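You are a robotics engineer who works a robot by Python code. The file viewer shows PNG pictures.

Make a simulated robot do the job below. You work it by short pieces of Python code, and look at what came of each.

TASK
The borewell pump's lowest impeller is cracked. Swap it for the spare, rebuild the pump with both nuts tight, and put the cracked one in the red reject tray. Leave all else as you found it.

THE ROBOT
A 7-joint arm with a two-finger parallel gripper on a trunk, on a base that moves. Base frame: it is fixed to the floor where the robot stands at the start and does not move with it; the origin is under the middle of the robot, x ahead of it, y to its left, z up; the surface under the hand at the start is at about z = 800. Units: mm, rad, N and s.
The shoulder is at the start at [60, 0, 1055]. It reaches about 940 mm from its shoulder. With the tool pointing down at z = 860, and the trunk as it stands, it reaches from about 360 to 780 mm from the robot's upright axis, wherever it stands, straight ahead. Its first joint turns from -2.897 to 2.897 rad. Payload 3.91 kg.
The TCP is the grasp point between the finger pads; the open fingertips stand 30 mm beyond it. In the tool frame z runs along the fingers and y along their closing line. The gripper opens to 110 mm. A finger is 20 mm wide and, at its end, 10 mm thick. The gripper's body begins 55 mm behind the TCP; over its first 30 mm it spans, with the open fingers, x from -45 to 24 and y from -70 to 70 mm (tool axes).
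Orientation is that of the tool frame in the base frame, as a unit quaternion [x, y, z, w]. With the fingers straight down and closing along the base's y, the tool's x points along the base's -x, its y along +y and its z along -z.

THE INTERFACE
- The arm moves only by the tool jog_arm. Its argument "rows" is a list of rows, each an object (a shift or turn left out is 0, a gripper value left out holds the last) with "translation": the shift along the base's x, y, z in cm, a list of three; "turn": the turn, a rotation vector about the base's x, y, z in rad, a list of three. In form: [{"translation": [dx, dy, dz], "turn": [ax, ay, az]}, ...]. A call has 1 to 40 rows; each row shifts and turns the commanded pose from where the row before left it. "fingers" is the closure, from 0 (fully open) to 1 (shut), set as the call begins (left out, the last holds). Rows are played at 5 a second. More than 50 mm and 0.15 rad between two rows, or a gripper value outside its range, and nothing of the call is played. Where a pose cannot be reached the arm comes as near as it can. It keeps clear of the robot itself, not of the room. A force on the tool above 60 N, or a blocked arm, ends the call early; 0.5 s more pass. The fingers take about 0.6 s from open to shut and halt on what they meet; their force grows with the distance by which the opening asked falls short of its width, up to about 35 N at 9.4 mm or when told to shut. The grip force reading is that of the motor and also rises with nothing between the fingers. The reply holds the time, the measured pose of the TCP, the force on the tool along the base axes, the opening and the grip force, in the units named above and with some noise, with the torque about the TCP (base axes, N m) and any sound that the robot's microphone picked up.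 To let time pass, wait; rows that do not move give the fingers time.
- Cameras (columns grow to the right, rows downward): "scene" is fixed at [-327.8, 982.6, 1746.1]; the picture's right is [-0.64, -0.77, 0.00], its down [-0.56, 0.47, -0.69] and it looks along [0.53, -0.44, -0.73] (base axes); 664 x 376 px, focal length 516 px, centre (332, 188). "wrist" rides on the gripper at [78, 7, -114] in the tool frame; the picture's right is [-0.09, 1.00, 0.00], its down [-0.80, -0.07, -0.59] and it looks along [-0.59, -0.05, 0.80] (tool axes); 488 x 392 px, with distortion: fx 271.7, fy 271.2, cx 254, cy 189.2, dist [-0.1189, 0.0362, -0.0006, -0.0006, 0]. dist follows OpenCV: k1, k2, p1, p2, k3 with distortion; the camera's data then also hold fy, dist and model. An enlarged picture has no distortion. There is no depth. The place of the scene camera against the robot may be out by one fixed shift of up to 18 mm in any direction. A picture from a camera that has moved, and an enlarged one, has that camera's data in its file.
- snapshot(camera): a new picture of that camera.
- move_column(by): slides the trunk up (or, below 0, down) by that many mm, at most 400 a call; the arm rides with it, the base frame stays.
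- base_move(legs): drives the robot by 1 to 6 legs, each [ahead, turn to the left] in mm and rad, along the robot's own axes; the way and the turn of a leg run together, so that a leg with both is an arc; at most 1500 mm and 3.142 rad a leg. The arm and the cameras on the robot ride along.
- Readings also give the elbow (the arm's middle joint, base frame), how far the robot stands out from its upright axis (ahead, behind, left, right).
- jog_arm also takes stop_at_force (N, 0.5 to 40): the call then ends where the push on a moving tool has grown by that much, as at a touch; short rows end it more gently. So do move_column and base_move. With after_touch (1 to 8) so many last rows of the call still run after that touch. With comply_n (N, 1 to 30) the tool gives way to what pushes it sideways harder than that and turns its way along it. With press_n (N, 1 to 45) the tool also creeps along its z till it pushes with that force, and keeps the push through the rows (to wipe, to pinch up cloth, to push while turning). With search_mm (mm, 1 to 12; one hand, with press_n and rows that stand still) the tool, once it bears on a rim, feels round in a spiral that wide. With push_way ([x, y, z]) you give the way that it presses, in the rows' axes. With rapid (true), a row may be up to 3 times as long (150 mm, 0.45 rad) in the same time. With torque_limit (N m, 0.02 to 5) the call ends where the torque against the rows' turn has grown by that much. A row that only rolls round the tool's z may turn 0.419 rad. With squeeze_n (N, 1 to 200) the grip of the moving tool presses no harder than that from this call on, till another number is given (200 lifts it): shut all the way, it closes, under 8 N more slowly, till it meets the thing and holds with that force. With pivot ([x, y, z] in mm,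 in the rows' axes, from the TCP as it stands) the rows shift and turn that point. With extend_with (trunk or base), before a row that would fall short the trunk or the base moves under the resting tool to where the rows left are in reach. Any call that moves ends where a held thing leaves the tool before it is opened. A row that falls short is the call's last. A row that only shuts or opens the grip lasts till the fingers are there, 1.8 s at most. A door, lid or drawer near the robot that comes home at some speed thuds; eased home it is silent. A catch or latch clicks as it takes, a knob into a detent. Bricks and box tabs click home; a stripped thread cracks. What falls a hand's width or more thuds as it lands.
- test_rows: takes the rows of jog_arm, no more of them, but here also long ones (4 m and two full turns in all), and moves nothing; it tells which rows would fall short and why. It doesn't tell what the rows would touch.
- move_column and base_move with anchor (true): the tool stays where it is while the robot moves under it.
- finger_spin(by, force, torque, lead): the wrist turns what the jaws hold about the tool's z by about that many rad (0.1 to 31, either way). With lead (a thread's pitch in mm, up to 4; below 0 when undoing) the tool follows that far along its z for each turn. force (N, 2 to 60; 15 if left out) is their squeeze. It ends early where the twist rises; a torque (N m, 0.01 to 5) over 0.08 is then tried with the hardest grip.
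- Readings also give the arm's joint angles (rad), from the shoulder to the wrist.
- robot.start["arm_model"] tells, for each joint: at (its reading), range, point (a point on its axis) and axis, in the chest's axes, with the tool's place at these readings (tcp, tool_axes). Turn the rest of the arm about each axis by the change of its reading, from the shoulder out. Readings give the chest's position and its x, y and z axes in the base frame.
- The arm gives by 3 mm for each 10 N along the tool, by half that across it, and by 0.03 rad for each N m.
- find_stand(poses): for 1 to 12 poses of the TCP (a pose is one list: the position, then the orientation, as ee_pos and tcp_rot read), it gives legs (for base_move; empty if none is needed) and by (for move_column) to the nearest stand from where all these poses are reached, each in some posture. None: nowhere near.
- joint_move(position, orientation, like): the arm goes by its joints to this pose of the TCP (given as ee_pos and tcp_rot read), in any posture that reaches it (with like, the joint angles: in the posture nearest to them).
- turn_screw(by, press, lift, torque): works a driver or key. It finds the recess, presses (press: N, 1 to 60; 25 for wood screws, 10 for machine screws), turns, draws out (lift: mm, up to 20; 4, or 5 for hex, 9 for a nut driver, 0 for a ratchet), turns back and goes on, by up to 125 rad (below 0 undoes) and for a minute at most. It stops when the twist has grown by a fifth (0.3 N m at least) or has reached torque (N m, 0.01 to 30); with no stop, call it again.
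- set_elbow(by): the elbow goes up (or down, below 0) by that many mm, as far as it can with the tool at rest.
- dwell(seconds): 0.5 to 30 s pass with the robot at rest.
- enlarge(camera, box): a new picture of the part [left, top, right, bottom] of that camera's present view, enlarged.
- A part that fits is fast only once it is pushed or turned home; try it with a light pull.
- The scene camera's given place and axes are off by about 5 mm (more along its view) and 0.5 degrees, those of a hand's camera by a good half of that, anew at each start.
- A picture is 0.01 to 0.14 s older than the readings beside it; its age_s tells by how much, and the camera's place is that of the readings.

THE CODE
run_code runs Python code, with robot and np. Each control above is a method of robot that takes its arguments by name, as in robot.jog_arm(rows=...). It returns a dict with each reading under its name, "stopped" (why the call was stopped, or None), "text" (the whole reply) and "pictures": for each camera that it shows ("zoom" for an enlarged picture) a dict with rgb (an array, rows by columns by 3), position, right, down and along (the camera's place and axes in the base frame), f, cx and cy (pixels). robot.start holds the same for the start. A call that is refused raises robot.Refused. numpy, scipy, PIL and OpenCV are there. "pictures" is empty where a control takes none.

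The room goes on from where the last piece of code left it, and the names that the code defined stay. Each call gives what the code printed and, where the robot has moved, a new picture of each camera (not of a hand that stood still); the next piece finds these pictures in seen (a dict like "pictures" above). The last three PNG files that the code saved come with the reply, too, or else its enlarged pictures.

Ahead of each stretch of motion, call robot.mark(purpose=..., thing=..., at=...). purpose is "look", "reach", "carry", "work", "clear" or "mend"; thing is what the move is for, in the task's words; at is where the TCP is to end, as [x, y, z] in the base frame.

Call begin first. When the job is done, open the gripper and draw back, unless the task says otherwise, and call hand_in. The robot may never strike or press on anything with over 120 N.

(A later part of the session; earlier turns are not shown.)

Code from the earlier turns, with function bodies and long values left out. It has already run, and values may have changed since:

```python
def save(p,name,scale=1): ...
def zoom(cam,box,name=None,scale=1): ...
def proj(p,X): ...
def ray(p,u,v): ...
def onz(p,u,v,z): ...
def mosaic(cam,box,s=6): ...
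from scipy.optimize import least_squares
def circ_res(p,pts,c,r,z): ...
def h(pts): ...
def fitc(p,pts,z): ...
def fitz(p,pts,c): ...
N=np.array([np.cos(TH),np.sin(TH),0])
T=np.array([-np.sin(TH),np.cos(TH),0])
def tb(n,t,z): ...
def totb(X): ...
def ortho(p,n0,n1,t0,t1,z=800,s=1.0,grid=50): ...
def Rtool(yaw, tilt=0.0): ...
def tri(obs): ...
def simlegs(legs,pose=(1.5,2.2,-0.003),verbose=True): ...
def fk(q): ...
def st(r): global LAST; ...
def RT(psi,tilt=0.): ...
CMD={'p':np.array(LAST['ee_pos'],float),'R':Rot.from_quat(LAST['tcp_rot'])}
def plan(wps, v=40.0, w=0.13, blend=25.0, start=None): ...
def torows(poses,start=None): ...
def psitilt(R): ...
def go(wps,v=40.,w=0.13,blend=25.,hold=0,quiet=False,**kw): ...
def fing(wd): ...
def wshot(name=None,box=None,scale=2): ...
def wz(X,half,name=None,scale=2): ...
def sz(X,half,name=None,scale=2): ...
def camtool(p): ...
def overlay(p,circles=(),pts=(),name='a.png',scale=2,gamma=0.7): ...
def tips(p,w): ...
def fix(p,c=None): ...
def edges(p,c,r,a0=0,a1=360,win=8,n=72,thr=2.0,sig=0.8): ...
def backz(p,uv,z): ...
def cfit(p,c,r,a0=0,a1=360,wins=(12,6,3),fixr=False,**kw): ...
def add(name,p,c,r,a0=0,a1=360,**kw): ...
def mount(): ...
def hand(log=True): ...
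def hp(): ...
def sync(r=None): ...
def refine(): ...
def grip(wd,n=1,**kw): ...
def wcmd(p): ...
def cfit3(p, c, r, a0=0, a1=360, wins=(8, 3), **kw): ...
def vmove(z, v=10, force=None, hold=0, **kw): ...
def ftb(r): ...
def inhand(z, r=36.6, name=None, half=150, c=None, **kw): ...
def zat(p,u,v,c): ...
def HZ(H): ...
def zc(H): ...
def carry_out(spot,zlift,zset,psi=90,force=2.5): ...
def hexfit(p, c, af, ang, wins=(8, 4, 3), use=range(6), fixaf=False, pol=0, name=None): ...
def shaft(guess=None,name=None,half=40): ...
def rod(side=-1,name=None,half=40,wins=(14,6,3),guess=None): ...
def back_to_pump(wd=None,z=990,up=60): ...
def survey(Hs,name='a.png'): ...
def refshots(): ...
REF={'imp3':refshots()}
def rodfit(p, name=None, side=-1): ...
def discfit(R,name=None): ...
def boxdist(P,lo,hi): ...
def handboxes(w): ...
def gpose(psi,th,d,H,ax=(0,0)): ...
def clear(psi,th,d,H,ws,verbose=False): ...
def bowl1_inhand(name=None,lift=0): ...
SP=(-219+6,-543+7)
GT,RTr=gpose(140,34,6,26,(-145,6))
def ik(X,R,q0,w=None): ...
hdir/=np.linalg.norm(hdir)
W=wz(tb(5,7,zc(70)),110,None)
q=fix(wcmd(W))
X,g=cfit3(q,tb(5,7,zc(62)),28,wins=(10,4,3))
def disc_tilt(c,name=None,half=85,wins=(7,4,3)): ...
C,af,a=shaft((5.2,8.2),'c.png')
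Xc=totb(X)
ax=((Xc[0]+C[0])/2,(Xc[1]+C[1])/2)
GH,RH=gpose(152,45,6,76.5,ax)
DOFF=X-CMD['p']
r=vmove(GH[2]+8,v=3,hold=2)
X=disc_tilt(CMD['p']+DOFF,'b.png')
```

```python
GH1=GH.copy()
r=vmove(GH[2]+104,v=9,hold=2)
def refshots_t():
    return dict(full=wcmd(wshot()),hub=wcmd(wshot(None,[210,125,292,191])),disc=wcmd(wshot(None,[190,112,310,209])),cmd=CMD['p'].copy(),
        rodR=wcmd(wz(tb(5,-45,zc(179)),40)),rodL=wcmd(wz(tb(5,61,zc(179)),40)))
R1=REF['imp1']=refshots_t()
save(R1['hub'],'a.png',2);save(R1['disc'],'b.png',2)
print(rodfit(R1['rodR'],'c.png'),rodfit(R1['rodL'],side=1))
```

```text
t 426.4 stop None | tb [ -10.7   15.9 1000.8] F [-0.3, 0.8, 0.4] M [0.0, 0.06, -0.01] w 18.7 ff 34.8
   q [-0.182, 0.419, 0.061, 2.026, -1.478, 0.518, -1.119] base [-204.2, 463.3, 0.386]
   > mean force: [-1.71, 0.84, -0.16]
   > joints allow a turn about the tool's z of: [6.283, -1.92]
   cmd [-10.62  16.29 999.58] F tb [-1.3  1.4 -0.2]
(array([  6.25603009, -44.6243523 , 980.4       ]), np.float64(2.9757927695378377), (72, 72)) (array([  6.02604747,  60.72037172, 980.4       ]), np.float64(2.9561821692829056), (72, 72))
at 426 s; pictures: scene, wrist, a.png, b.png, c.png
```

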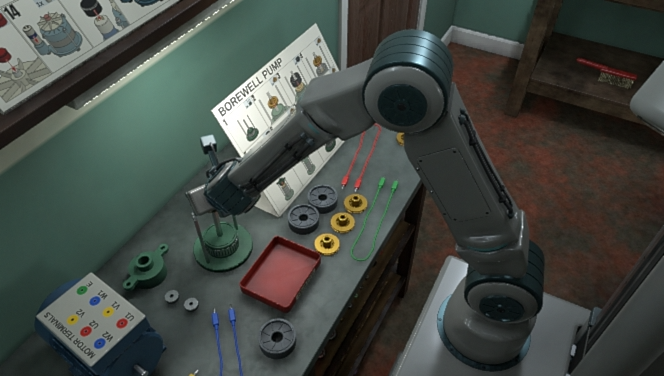

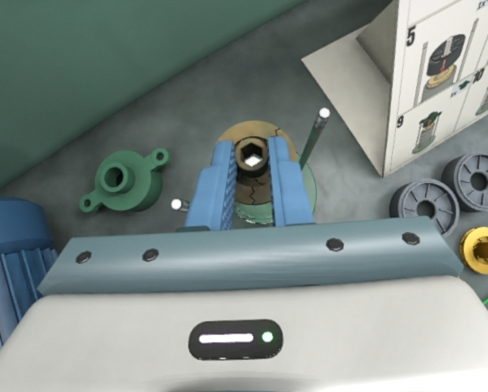

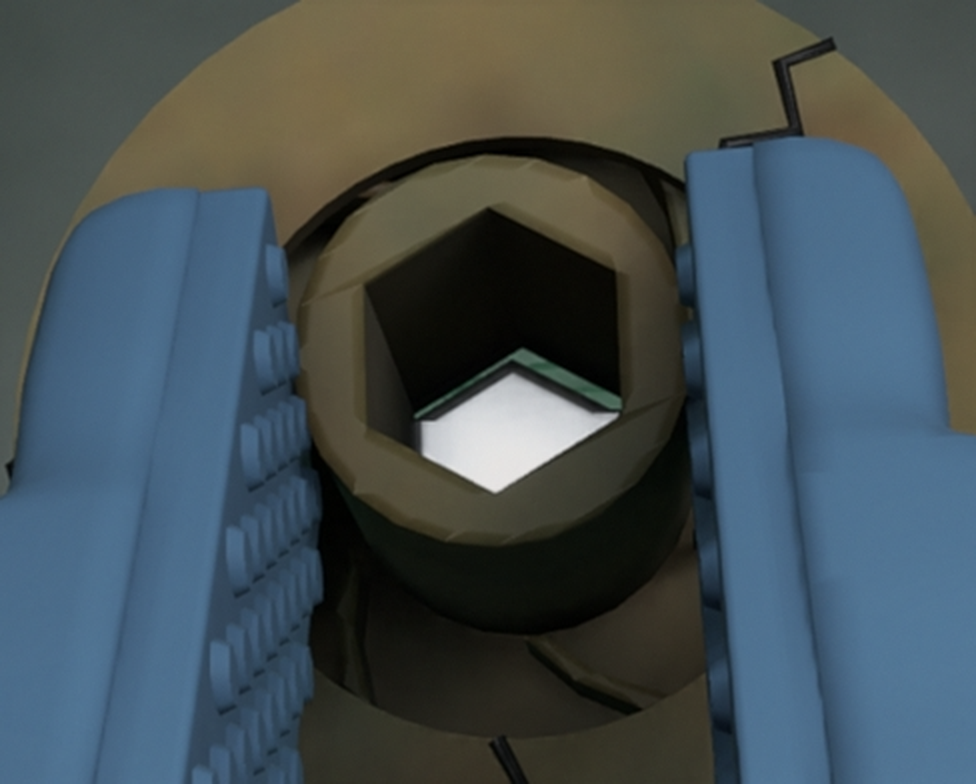

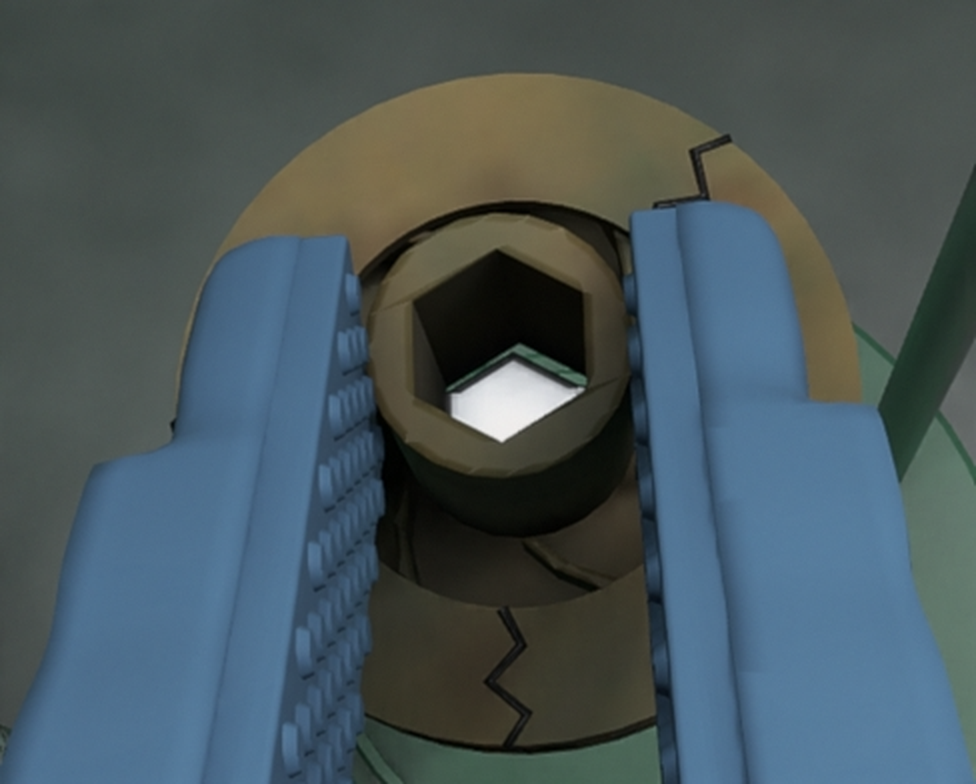

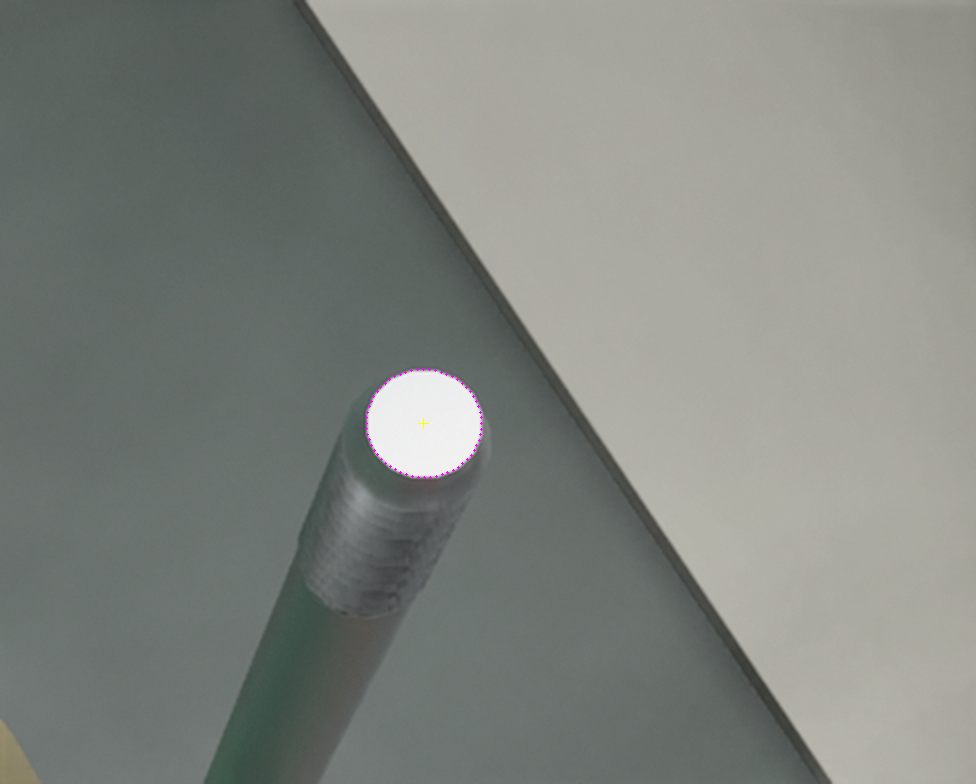

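```python
def disc_t(R,name=None):
    q=fix(R['disc']);X0=R['cmd']+(tb(5,8,zc(62))-GH1)
    for win in(8,3):
        uv=np.vstack([edges(q,X0,28,a0,a1,win=win,n=24) for a0,a1 in((-28-75,-28+45),(152-20,152+20))])
        P=backz(q,uv,X0[2])[:,:2];s=least_squares(lambda x:np.hypot(*(P-x[:2]).T)-x[2],[*X0[:2],28],loss='cauchy',f_scale=.15)
        X0=q['position']+(np.r_[s.x[:2],X0[2]]-q['position'])*28/s.x[2]
    if name: overlay(q,[(X0,28)],[X0],name)
    d=X0-R['cmd'];return totb(X0).round(2),np.array([d@N,d@T,d[2]]).round(2),(int((abs(s.fun)<.25).sum()),len(uv))
print(disc_t(R1,'a.png'))
GT,RTr=gpose(135,45,6,24.5+2.5,(-140,4))
for ps in(128,68):
    GS,RS=gpose(ps,45,6,24.5,SP)
    wps=[(CMD['p']+[0,0,34],RH),(GT+[0,0,130],RTr),(GT,RTr),(GT+[0,0,100],RTr),(GS+[0,0,100],RS),(GS,RS)]
    print(ps,robot.test_rows(rows=torows(wps))['text'])
    q=np.array(LAST['joint angles'])
    for X_,R_ in wps: q=ik(X_,R_,q);print('  ',q.round(2))
robot.mark(purpose='carry',thing='cracked impeller',at=GT.tolist())
r=vmove(CMD['p'][2]+10,v=5)
r=go([(CMD['p']+[0,0,26],RH),(GT+[0,0,140],RTr),(GT+[0,0,9],RTr)],v=32,w=0.1,blend=14,hold=1)
r=vmove(GT[2]-6,v=2,force=2.5)
sz(tb(-146,0,820),60,'b.png');
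```

```text
Traceback (most recent call last):
  File "code62", line 10, in <module>
    print(disc_t(R1,'a.png'))
          ~~~~~~^^^^^^^^^^^^
  File "code62", line 5, in disc_t
    uv=np.vstack([edges(q,X0,28,a0,a1,win=win,n=24) for a0,a1 in((-28-75,-28+45),(152-20,152+20))])
ValueError: all the input array dimensions except for the concatenation axis must match exactly, but along dimension 1, the array at index 0 has size 2 and the array at index 1 has size 0
at 426 s; pictures: none, as the robot has not moved
```

```python
q=fix(R1['disc']);X0=R1['cmd']+(tb(5,8,zc(62))-GH1)
overlay(q,[(X0,28),(X0+[0,0,16],9.5)],[X0],'a.png')
overlay(fix(R1['full']),[(X0,28),(X0+[0,0,16],9.5)],tips(R1['full'],18.7),'b.png')
```

```text
at 426 s; pictures: a.png, b.png
```

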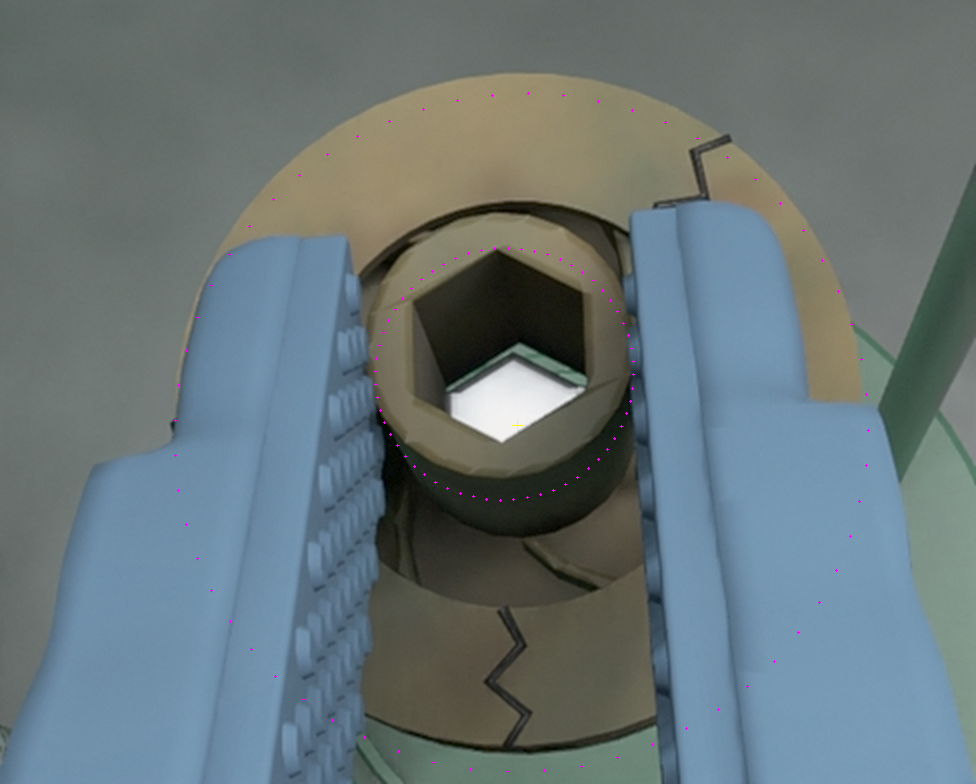

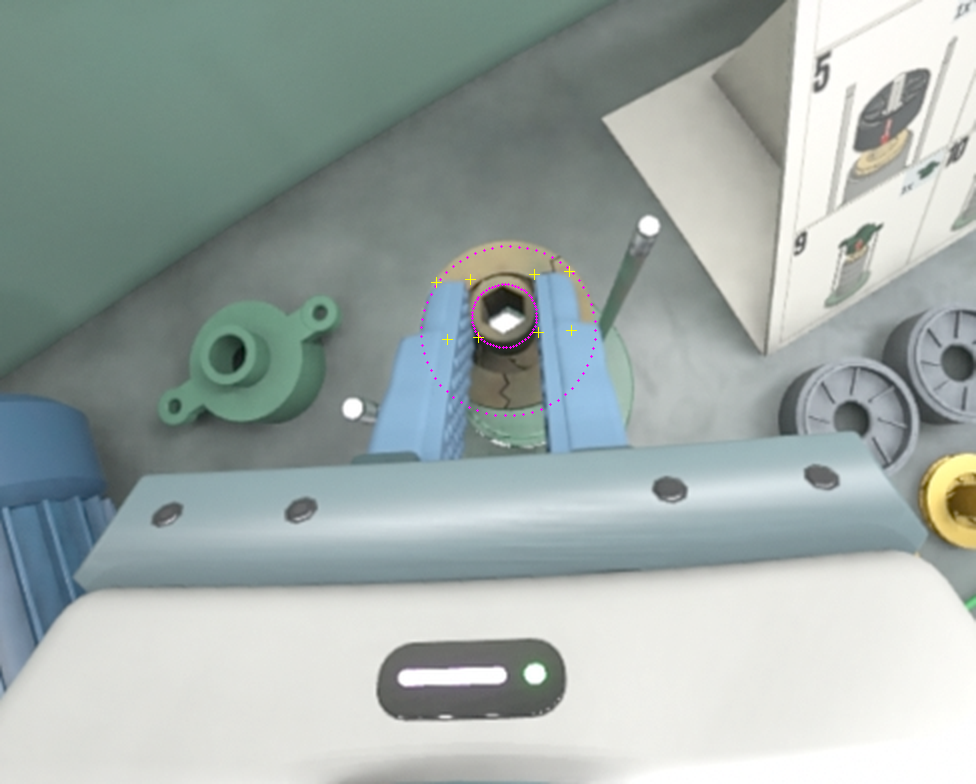

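```python
def disc_t(R,name=None,X0=None,psi=152):
    q=fix(R['disc']);X0=R['cmd']+(tb(5,8,zc(62))-GH1)+2*hdir if X0 is None else X0
    for win in(8,3):
        uv=np.vstack([edges(q,X0,28,psi+a0,psi+a1,win=win,n=24).reshape(-1,2) for a0,a1 in((-180-75,-180+45),(-20,20))])
        P=backz(q,uv,X0[2])[:,:2];s=least_squares(lambda x:np.hypot(*(P-x[:2]).T)-x[2],[*X0[:2],28],loss='cauchy',f_scale=.15)
        X0=q['position']+(np.r_[s.x[:2],X0[2]]-q['position'])*28/s.x[2]
    if name: overlay(q,[(X0,28)],[X0],name)
    d=X0-R['cmd'];return totb(X0).round(2),np.array([d@N,d@T,d[2]]).round(2),(int((abs(s.fun)<.25).sum()),len(uv))
print(disc_t(R1,'a.png'))
GT,RTr=gpose(135,45,6,24.5+2.5,(-140,4))
for ps in(128,68):
    GS,RS=gpose(ps,45,6,24.5,SP)
    wps=[(CMD['p']+[0,0,34],RH),(GT+[0,0,130],RTr),(GT,RTr),(GT+[0,0,100],RTr),(GS+[0,0,100],RS),(GS,RS)]
    print(ps,robot.test_rows(rows=torows(wps))['text'])
    q=np.array(LAST['joint angles'])
    for X_,R_ in wps: q=ik(X_,R_,q);print('  ',q.round(2))
robot.mark(purpose='carry',thing='cracked impeller',at=GT.tolist())
r=go([(CMD['p']+[0,0,38],RH),(GT+[0,0,150],RTr),(GT+[0,0,10],RTr)],v=30,w=0.1,blend=14,hold=1)
r=vmove(GT[2]-6,v=2,force=2.5)
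sz(tb(-146,0,820),60,'b.png');
```

```text
(array([  6.31,   7.46, 968.27]), array([ 16.93,  -8.83, -31.31]), (47, 47))
128 every row is in reach
   [-0.15  0.36  0.1   1.99 -1.33  0.55 -1.29]
   [-0.3   0.29  0.13  2.35 -1.41  0.77 -0.72]
   [-0.29  0.67  0.13  2.35 -1.81  0.83 -0.2 ]
   [-0.26  0.37  0.18  2.37 -1.52  0.79 -0.58]
   [ 1.33  0.6   0.41  1.99 -2.59  0.23 -0.75]
   [ 1.38  0.85  0.48  1.97 -2.76  0.45 -0.69]
68 every row is in reach
   [-0.15  0.36  0.1   1.99 -1.33  0.55 -1.29]
   [-0.3   0.29  0.13  2.35 -1.41  0.77 -0.72]
   [-0.29  0.67  0.13  2.35 -1.81  0.83 -0.2 ]
   [-0.26  0.37  0.18  2.37 -1.52  0.79 -0.58]
   [ 0.69  0.73 -0.05  1.65 -1.09  0.82 -1.09]
   [ 0.65  0.92 -0.11  1.63 -1.19  0.71 -0.89]
t 429.4 stop None | tb [-152.2   17.9  854.8] F [0.2, 0.0, -0.2] M [0.0, 0.02, 0.05] w 18.7 ff 35.0
   q [-0.353, 0.637, 0.07, 2.358, -1.777, 0.785, -0.223] base [-204.2, 463.3, 0.386]
   > joints allow a turn about the tool's z of: [3.316, -2.793]
   err [ 0.3  1.4 -1.3] psi,tilt,roll [135.1  45.1  -0.2] F tb [ 0.2 -0.1 -0.2]
t 431.2 stop stopped in row 7: the force on the tool changed by as much as was asked; the commanded pose now lies on the row's line, as far along as the tool got | tb [-152.8   17.3  849. ] F [0.7, -1.3, 0.6] M [0.05, -0.05, -0.03] w 18.7 ff 35.0
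   q [-0.353, 0.656, 0.07, 2.353, -1.792, 0.791, -0.202] base [-204.2, 463.3, 0.386]
   > joints allow a turn about the tool's z of: [3.316, -4.014]
   > stopped in row 7: the force on the tool changed by as much as was asked; the commanded pose now lies on the row's line, as far along as the tool got
   cmd [-152.5    16.5   848.44] F tb [ 0.2 -1.5  0.6]
at 431 s; pictures: scene, wrist, a.png, b.png
```

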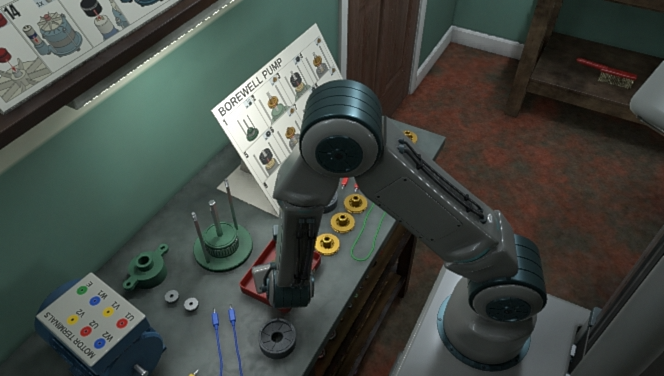

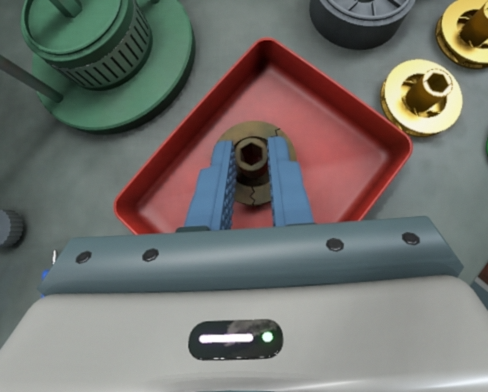

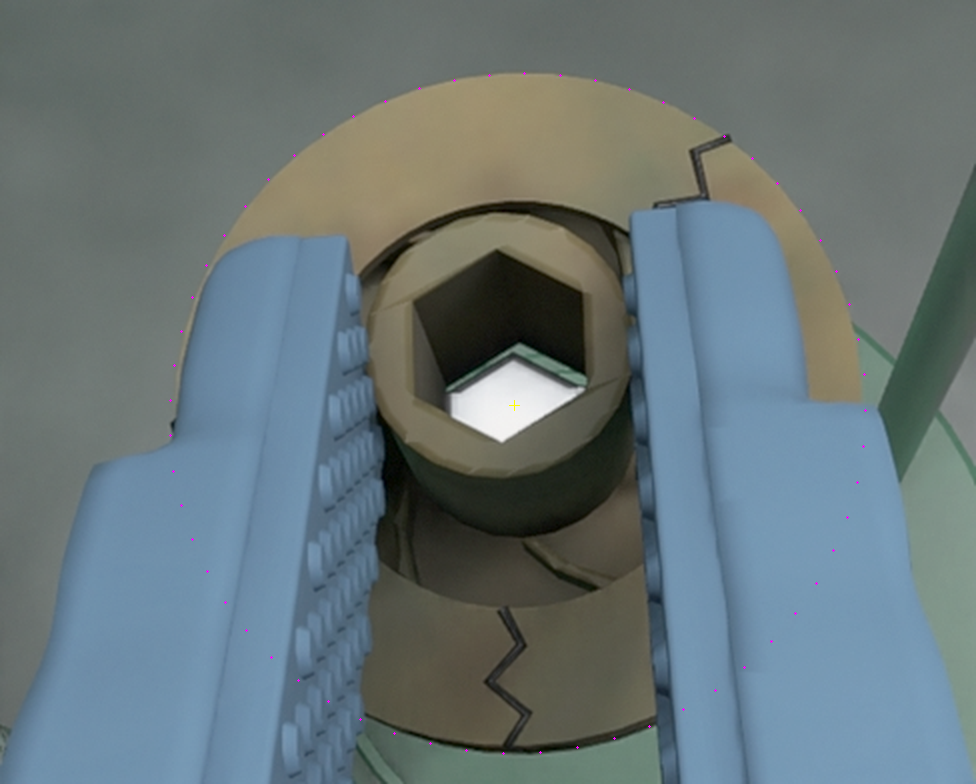

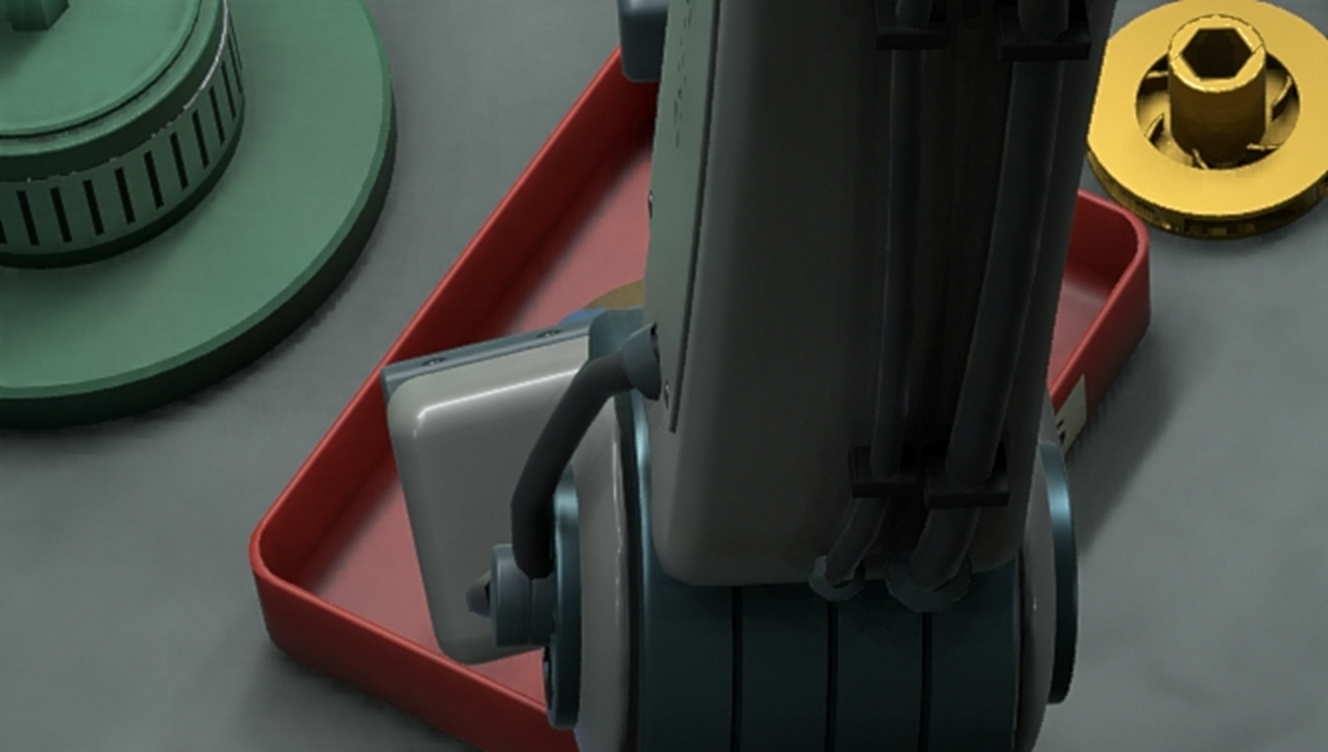

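```python
robot.mark(purpose='clear',thing='cracked impeller',at=(CMD['p']+[0,0,60]).tolist())
grip(36)
GS,RS=gpose(68,45,6,24.5,SP)
robot.mark(purpose='reach',thing='spare impeller',at=GS.tolist())
hS=RS.apply([0,0,1]);hS[2]=0;hS/=np.linalg.norm(hS)
r=go([(CMD['p']+[0,0,85],CMD['R']),(GS+[0,0,90]-40*hS,RS),(GS+[0,0,30]-22*hS,RS)],v=42,w=0.1,blend=30,hold=2)
c=tb(*SP,zc(10));q=fix(wcmd(wz(c,75)));X,g=cfit3(q,c,28,wins=(25,8,3));print(totb(X).round(2),g)
overlay(q,[(X,28)],name='a.png')
q2=fix(wcmd(wz(X+[0,0,16],40)));print(hexfit(q2,X+[0,0,16],12.6,36,wins=(10,5,3),name='b.png'))
```

```text
t 431.9 stop None | tb [-151.8   16.5  848.5] F [-0.3, -0.8, -0.1] M [0.0, 0.02, 0.0] w 36.1 ff 0.1
   q [-0.353, 0.656, 0.07, 2.356, -1.796, 0.791, -0.199] base [-204.2, 463.3, 0.386]
   > mean force: [-0.12, -0.18, 0.51]
   > joints allow a turn about the tool's z of: [3.316, -4.014]
t 435.9 stop None | tb [-200.9 -497.9  872.1] F [-0.4, 0.7, -0.6] M [0.02, 0.01, -0.02] w 36.1 ff 0.0
   q [0.49, 0.862, -0.279, 1.684, -1.012, 0.658, -0.986] base [-204.2, 463.3, 0.386]
   > mean force: [-0.32, -0.04, -0.03]
   > joints allow a turn about the tool's z of: [5.585, -2.094]
   err [-2.8  1.3 -1.5] psi,tilt,roll [ 6.796e+01  4.508e+01 -5.000e-02] F tb [-0.1  0.8 -0.6]
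[-209.64 -536.37  811.4 ] (57, 60)
(array([370.96425519, 139.41162775, 827.39830648]), np.float64(14.005417568250838), np.float64(34.8965476677169), (38, 41))
at 436 s; pictures: scene, wrist, a.png, b.png
```

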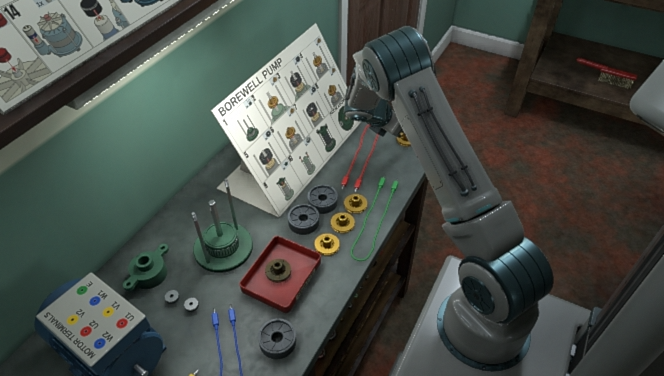

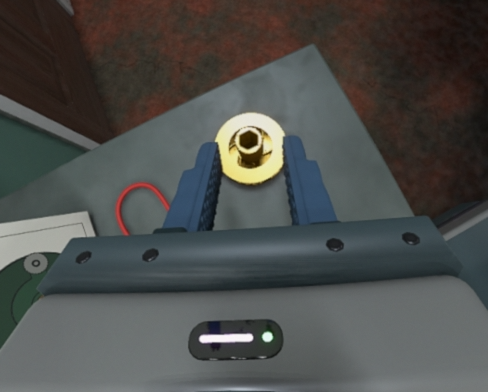

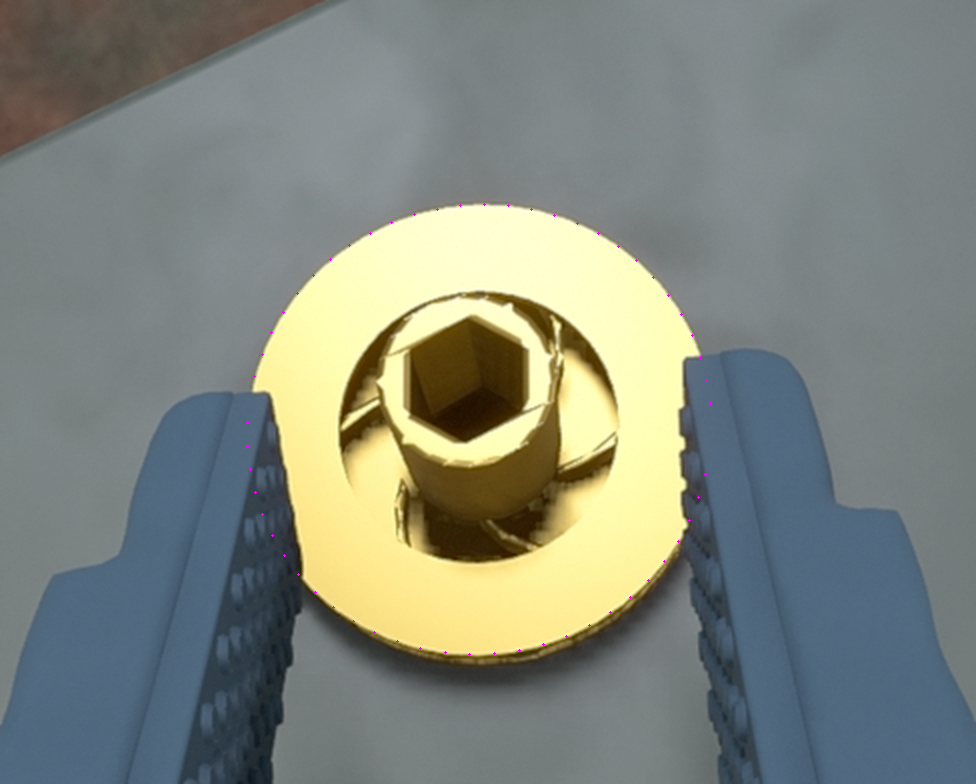

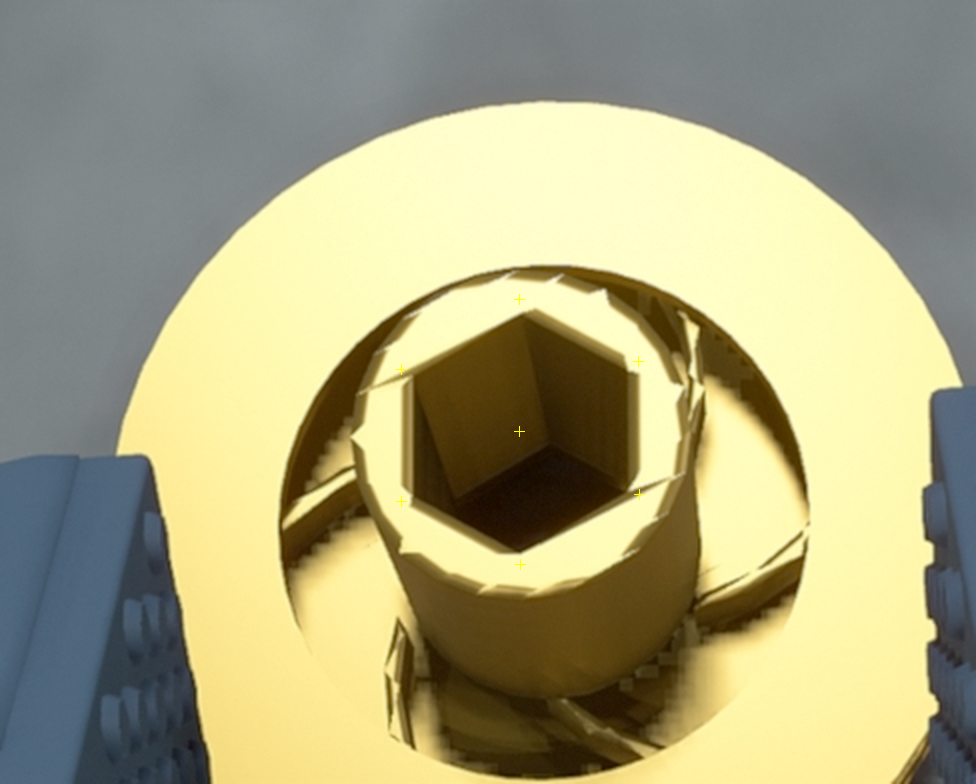

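```python
Xs=totb(X)
GS,RS=gpose(67.5,45,6,24.5,(Xs[0],Xs[1]))
r=go([(GS+[0,0,8],RS),(GS,RS)],v=7,blend=4,hold=1,fingers=fing(32))
c=tb(Xs[0],Xs[1],zc(10));q=fix(wcmd(wz(c,75)));X,g=cfit3(q,c,28,wins=(10,4,3));print(totb(X).round(2),g)
overlay(q,[(X,28)],name='a.png')
d=X-c;print('along',d@hS,'across',d@RS.apply([0,1,0]),'z',d[2])
```

```text
t 438.0 stop None | tb [-203.  -519.7  842.7] F [0.3, 0.0, 0.6] M [-0.01, -0.02, 0.01] w 31.7 ff 0.1
   q [0.524, 0.944, -0.286, 1.62, -1.016, 0.628, -0.977] base [-204.2, 463.3, 0.386]
   > joints allow a turn about the tool's z of: [5.585, -2.094]
   err [-0.1  0.4 -0.9] psi,tilt,roll [67.42 45.15 -0.08] F tb [ 0.3 -0.1  0.6]
[-211.41 -535.99  810.57] (42, 45)
along 0.30735981730673034 across 1.779434595259549 z -0.8254282577954655
at 438 s; pictures: scene, wrist, a.png
```

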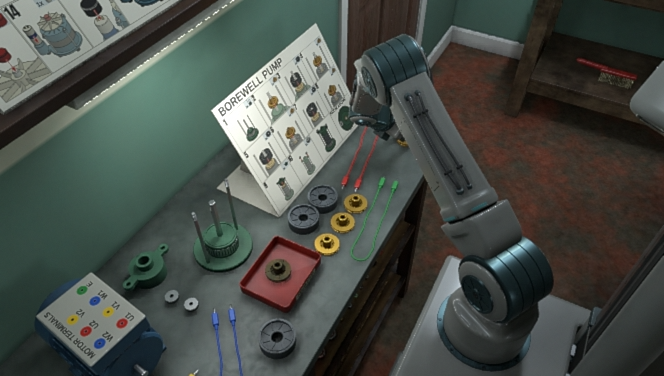

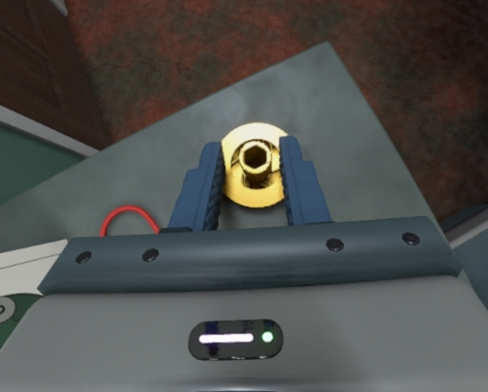

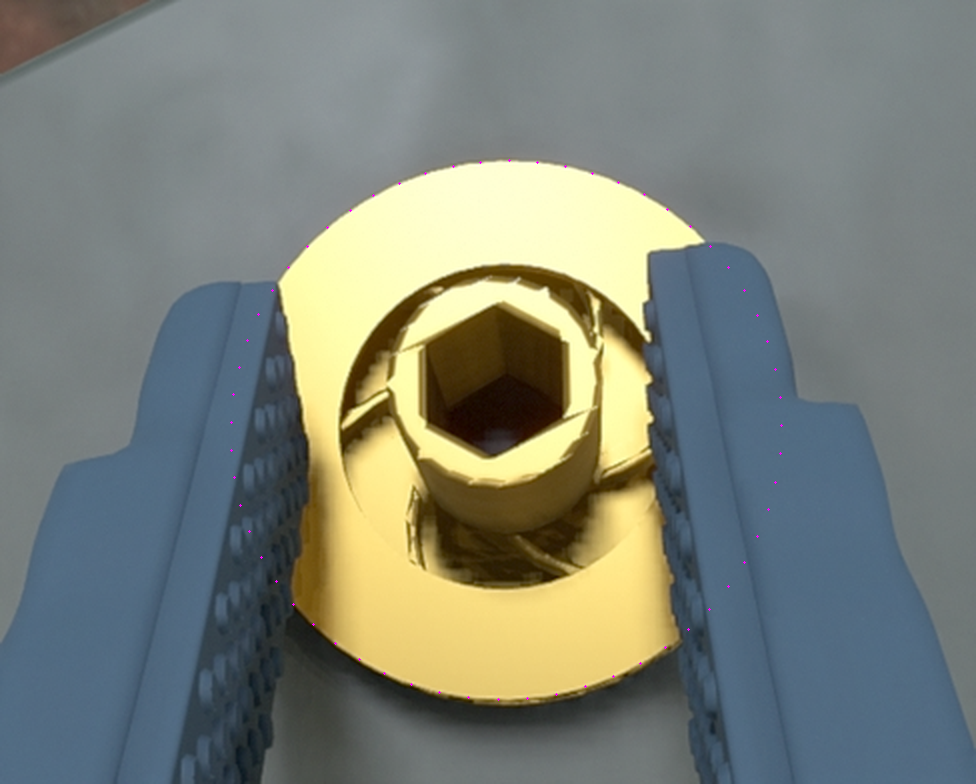

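```python
r=go([(CMD['p']+1.7*RS.apply([0,1,0])+[0,0,-0.5],RS)],v=3)
robot.mark(purpose='carry',thing='spare impeller',at=GH1.tolist())
r=grip(0,3);print(ftb(r))
Rs=dict(disc=wcmd(wshot(None,[190,112,310,215])),hub=wcmd(wshot(None,[210,125,292,191])),cmd=CMD['p'].copy())
Xd,dd,g=disc_t(Rs,'a.png',X0=CMD['p']+(c-GS),psi=67.5);print(Xd,dd,g)
DT=CMD['R'].inv().apply(tb(*Xd)-CMD['p']);print('disc in tool',DT,'ref',RH.inv().apply(tb(6.31,7.46,968.27)-R1['cmd']))
hs=hexfit(fix(Rs['hub']),tb(*Xd)+[0,0,16],13.2,35,wins=(10,5,3),name='b.png');print(totb(hs[0]),hs[1:])
hc=hexfit(fix(R1['hub']),tb(6.31,7.46,968.27+16),13.2,0,wins=(10,5,3),name='c.png');print(totb(hc[0]),hc[1:])
```

```text
t 438.9 stop None | tb [-204.5 -518.7  844.6] F [0.1, -0.2, -0.6] M [-0.02, 0.01, -0.01] w 31.7 ff 0.1
   q [0.522, 0.944, -0.29, 1.625, -1.018, 0.625, -0.972] base [-204.2, 463.3, 0.386]
   > joints allow a turn about the tool's z of: [5.585, -2.094]
   err [-0.1  0.7  1.5] psi,tilt,roll [67.42 45.15 -0.08] F tb [ 0.  -0.2 -0.6]
t 439.9 stop None | tb [-204.6 -518.7  844.4] F [-0.7, -0.3, 0.7] M [0.0, 0.03, 0.0] w 18.9 ff 35.1
   q [0.522, 0.944, -0.288, 1.623, -1.018, 0.627, -0.974] base [-204.2, 463.3, 0.386]
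   > mean force: [-0.28, 0.08, 0.2]
   > joints allow a turn about the tool's z of: [5.585, -2.094]
[-0.2  0.2  0.2]
[-210.94 -535.98  810.69] [ -6.49 -16.59 -32.39] (48, 48)
disc in tool [-10.30392138  -0.35187318  35.49916013] ref [-8.63550111 -0.1487349  35.64022974]
[-211.04126    -536.22083658  826.69      ] (np.float64(14.042302092059312), np.float64(34.96723973282306), (38, 39))
[  6.84609597   7.2999741  984.27      ] (np.float64(12.620196060158753), np.float64(0.11901756671651798), (54, 54))
at 440 s; pictures: scene, wrist, a.png, b.png, c.png
```

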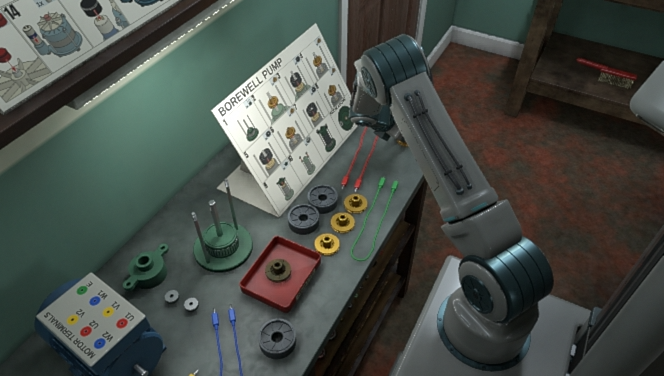

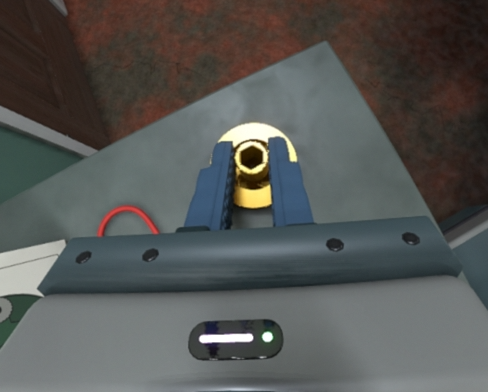

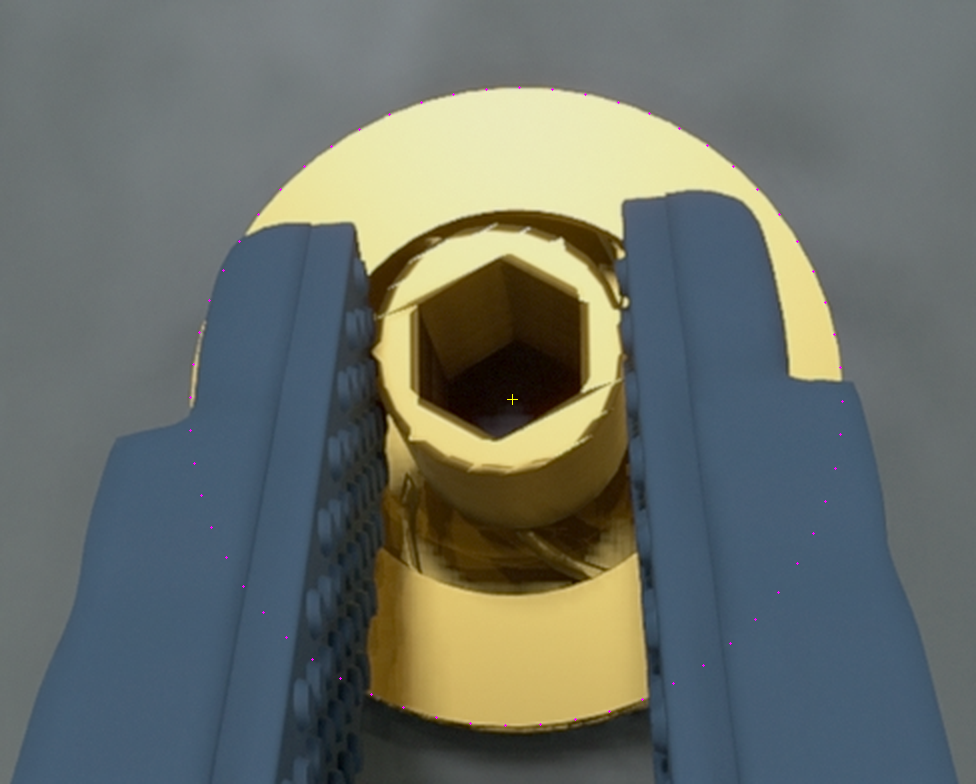

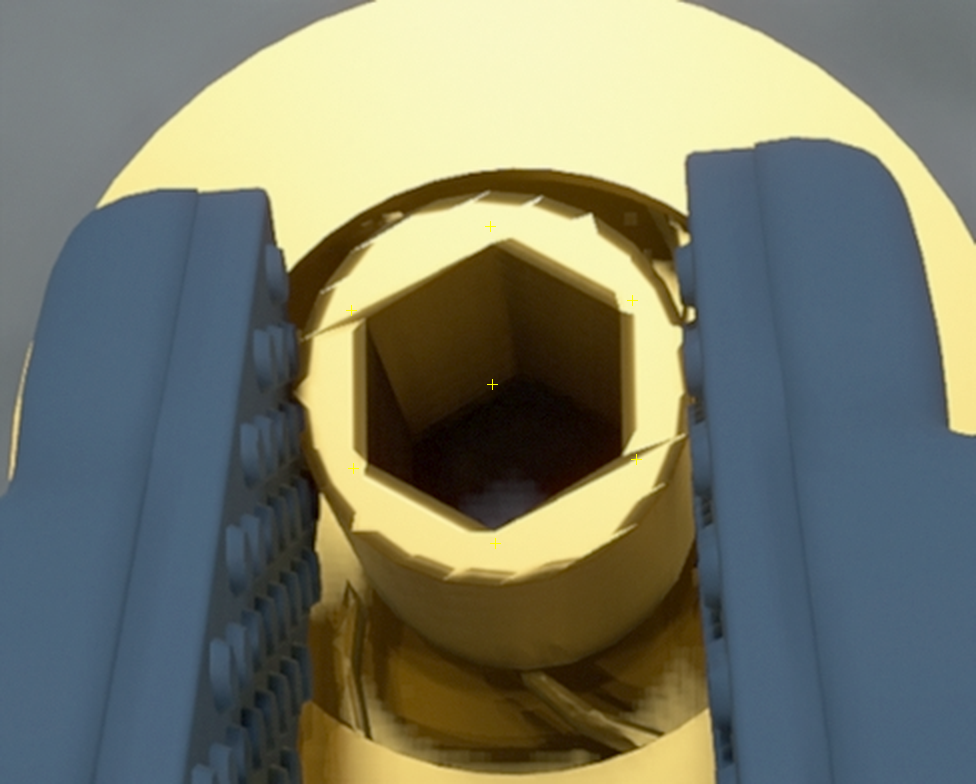

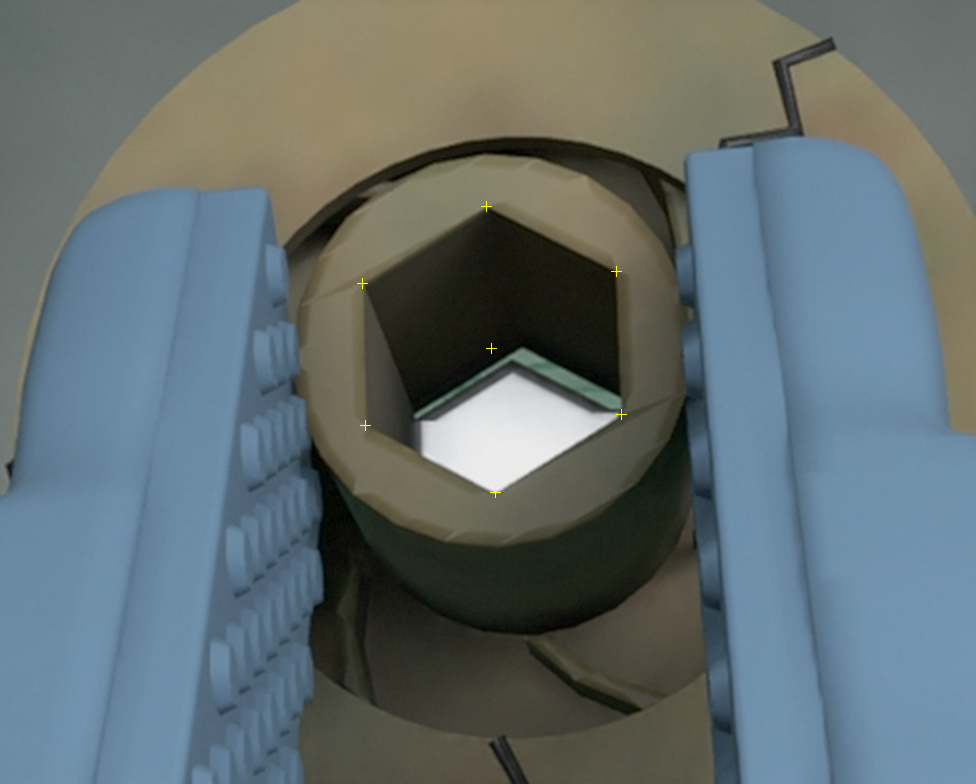

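```python
RP=RT(152.8,45)
def at_disc(ax,H,R=None,D=None): return tb(ax[0],ax[1],zc(H))-(R or RP).apply(DT if D is None else D)
AX=(6,7.6)
r=go([(CMD['p']+[0,0,120],RS),(at_disc((-110,-30),205),RT(140,45)),(at_disc(AX,203),RP),(at_disc(AX,176),RP)],v=36,w=0.1,blend=22,hold=3)
def check_t(name=True):
    R=refshots_t();R['disc']=wcmd(wshot(None,[190,112,310,215]))
    Xd,dd,g=disc_t(R,None,X0=CMD['p']+CMD['R'].apply(DT),psi=152.8)
    a=rodfit(R['rodR']);b=rodfit(R['rodL'],side=1)
    # the rods' spacing gives their true depth
    cam=totb(fix(R['rodR'])['position']);k=106/np.linalg.norm((a[0]-b[0])[:2]);mid=cam+((a[0]+b[0])/2-cam)*k
    print('disc',Xd,g,'rods',a[0].round(2),a[2],b[0].round(2),b[2],'mid',mid.round(2),'disc-mid',(Xd-mid).round(2))
    if name: save(R['hub'],'a.png',2)
    return Xd,mid,R
a=rodfit(R1['rodR']);b=rodfit(R1['rodL'],side=1);cam=totb(fix(R1['rodR'])['position']);k=106/np.linalg.norm((a[0]-b[0])[:2]);mid=cam+((a[0]+b[0])/2-cam)*k
print('ref disc-mid',(np.array([6.31,7.46,968.27])-mid).round(2))
Xd,mid,R=check_t()
hs=hexfit(fix(R['hub']),tb(*Xd)+[0,0,16],13.2,0,wins=(10,5,3));print(totb(hs[0]),hs[1:])
```

```text
t 445.4 stop None | tb [ -10.1   18.6 1009.9] F [-0.4, 0.1, -0.9] M [-0.02, 0.02, -0.01] w 18.9 ff 35.0
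   q [-0.14, 0.398, 0.112, 2.018, -1.445, 0.532, -1.18] base [-204.2, 463.3, 0.386]
   > mean force: [0.33, -0.34, -1.36]
   > joints allow a turn about the tool's z of: [4.189, -1.745]
   err [-0.1  3.1  0.1] psi,tilt,roll [ 1.5283e+02  4.4970e+01 -5.0000e-02] F tb [-0.3  0.2 -0.9]
ref disc-mid [ -0.09  -0.51 -11.16]
disc [  6.     7.6  977.44] (48, 48) rods [  6.44 -46.41 980.4 ] (72, 72) [  6.18  58.69 980.4 ] (72, 72) mid [  6.67   6.03 978.97] disc-mid [-0.67  1.57 -1.53]
[  5.874736     7.47824084 993.44      ] (np.float64(13.754265046397059), np.float64(-0.47198931060870025), (44, 45))
at 445 s; pictures: scene, wrist, a.png
```

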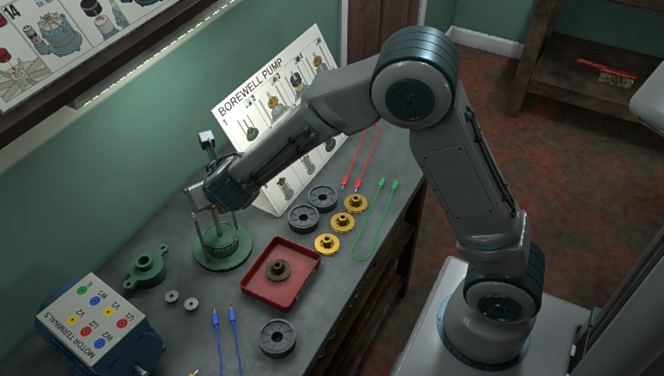

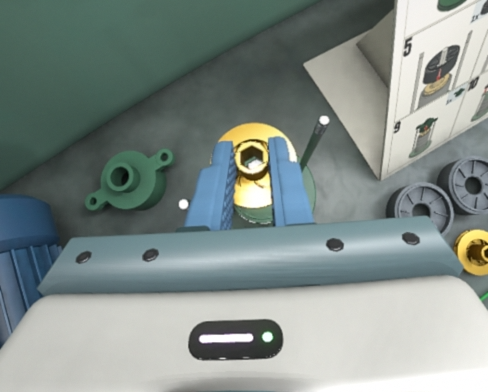

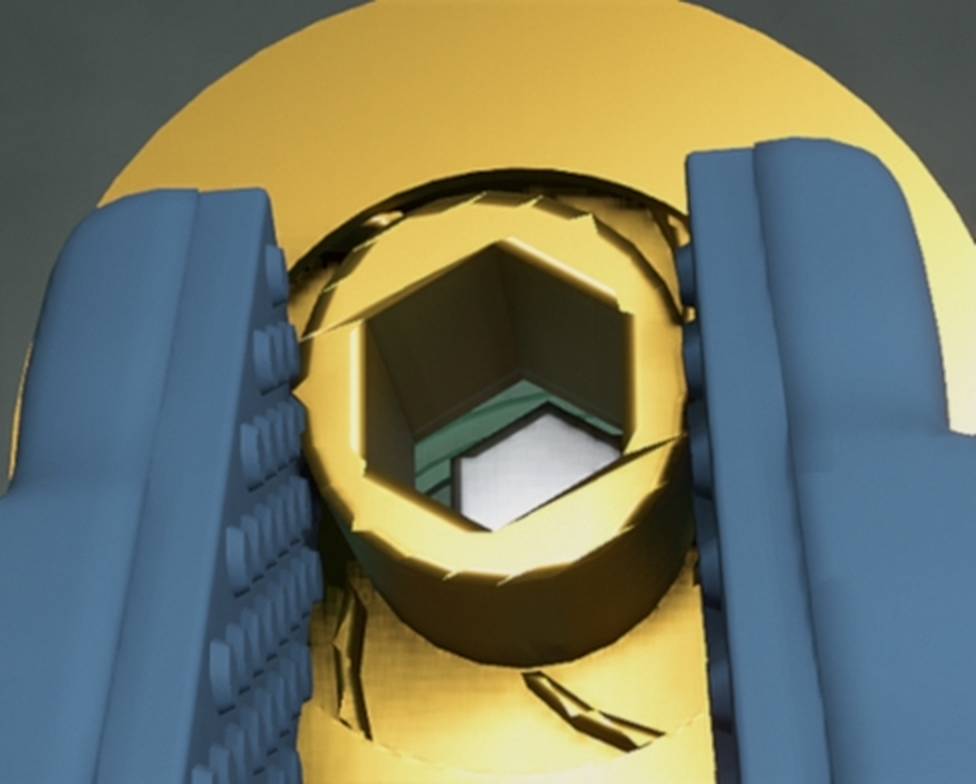

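```python
q=fix(R['hub']);zs=mid[2]-19.5
cr=12/np.sqrt(3)
a_=totb(onz(q,*h([(549,402)])[0],zs))-cr*np.array([np.cos(np.radians(-30)),np.sin(np.radians(-30)),0])
b_=totb(onz(q,*h([(451,459)])[0],zs))-cr*np.array([np.cos(np.radians(30)),np.sin(np.radians(30)),0])
print(a_,b_)
# the bore's lower far corner, for the same comparison
print(totb(onz(q,*h([(522,378)])[0],Xd[2]-10))-12.6/np.sqrt(3)*np.array([np.cos(np.radians(-30)),np.sin(np.radians(-30)),0]))
tgt=(mid[:2]+(a_[:2]+b_[:2])/2)/2
d=tgt-Xd[:2];print('move',d)
gap=Xd[2]-10-(mid[2]-19);print('gap',gap)
r=go([(CMD['p']+d[0]*N+d[1]*T-[0,0,gap-2.5],RT(153.3,45))],v=3,hold=2)
Xd,mid,R=check_t()
```

```text
[  6.6805505    5.99423941 959.47284857] [  6.76107167   5.93221627 959.47284857]
[  6.39319928   7.48151246 967.44      ]
move [ 0.69560168 -1.60537971]
gap 7.467151425139718
t 446.8 stop None | tb [  -8.9   15.2 1006.3] F [-0.3, 0.8, -1.6] M [-0.03, 0.0, 0.0] w 18.9 ff 35.2
   q [-0.138, 0.407, 0.106, 2.021, -1.473, 0.52, -1.162] base [-204.2, 463.3, 0.386]
   > mean force: [-0.24, -0.04, -0.92]
   > joints allow a turn about the tool's z of: [4.189, -1.745]
   err [0.4 1.3 1.5] psi,tilt,roll [ 1.5319e+02  4.4970e+01 -8.0000e-02] F tb [ 0.   0.9 -1.6]
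disc [  6.75   6.13 972.48] (48, 48) rods [  5.62 -45.7  980.4 ] (72, 72) [  5.41  59.22 980.4 ] (72, 72) mid [  5.93   6.65 978.73] disc-mid [ 0.82 -0.52 -6.25]
at 447 s; pictures: scene, wrist, a.png
```

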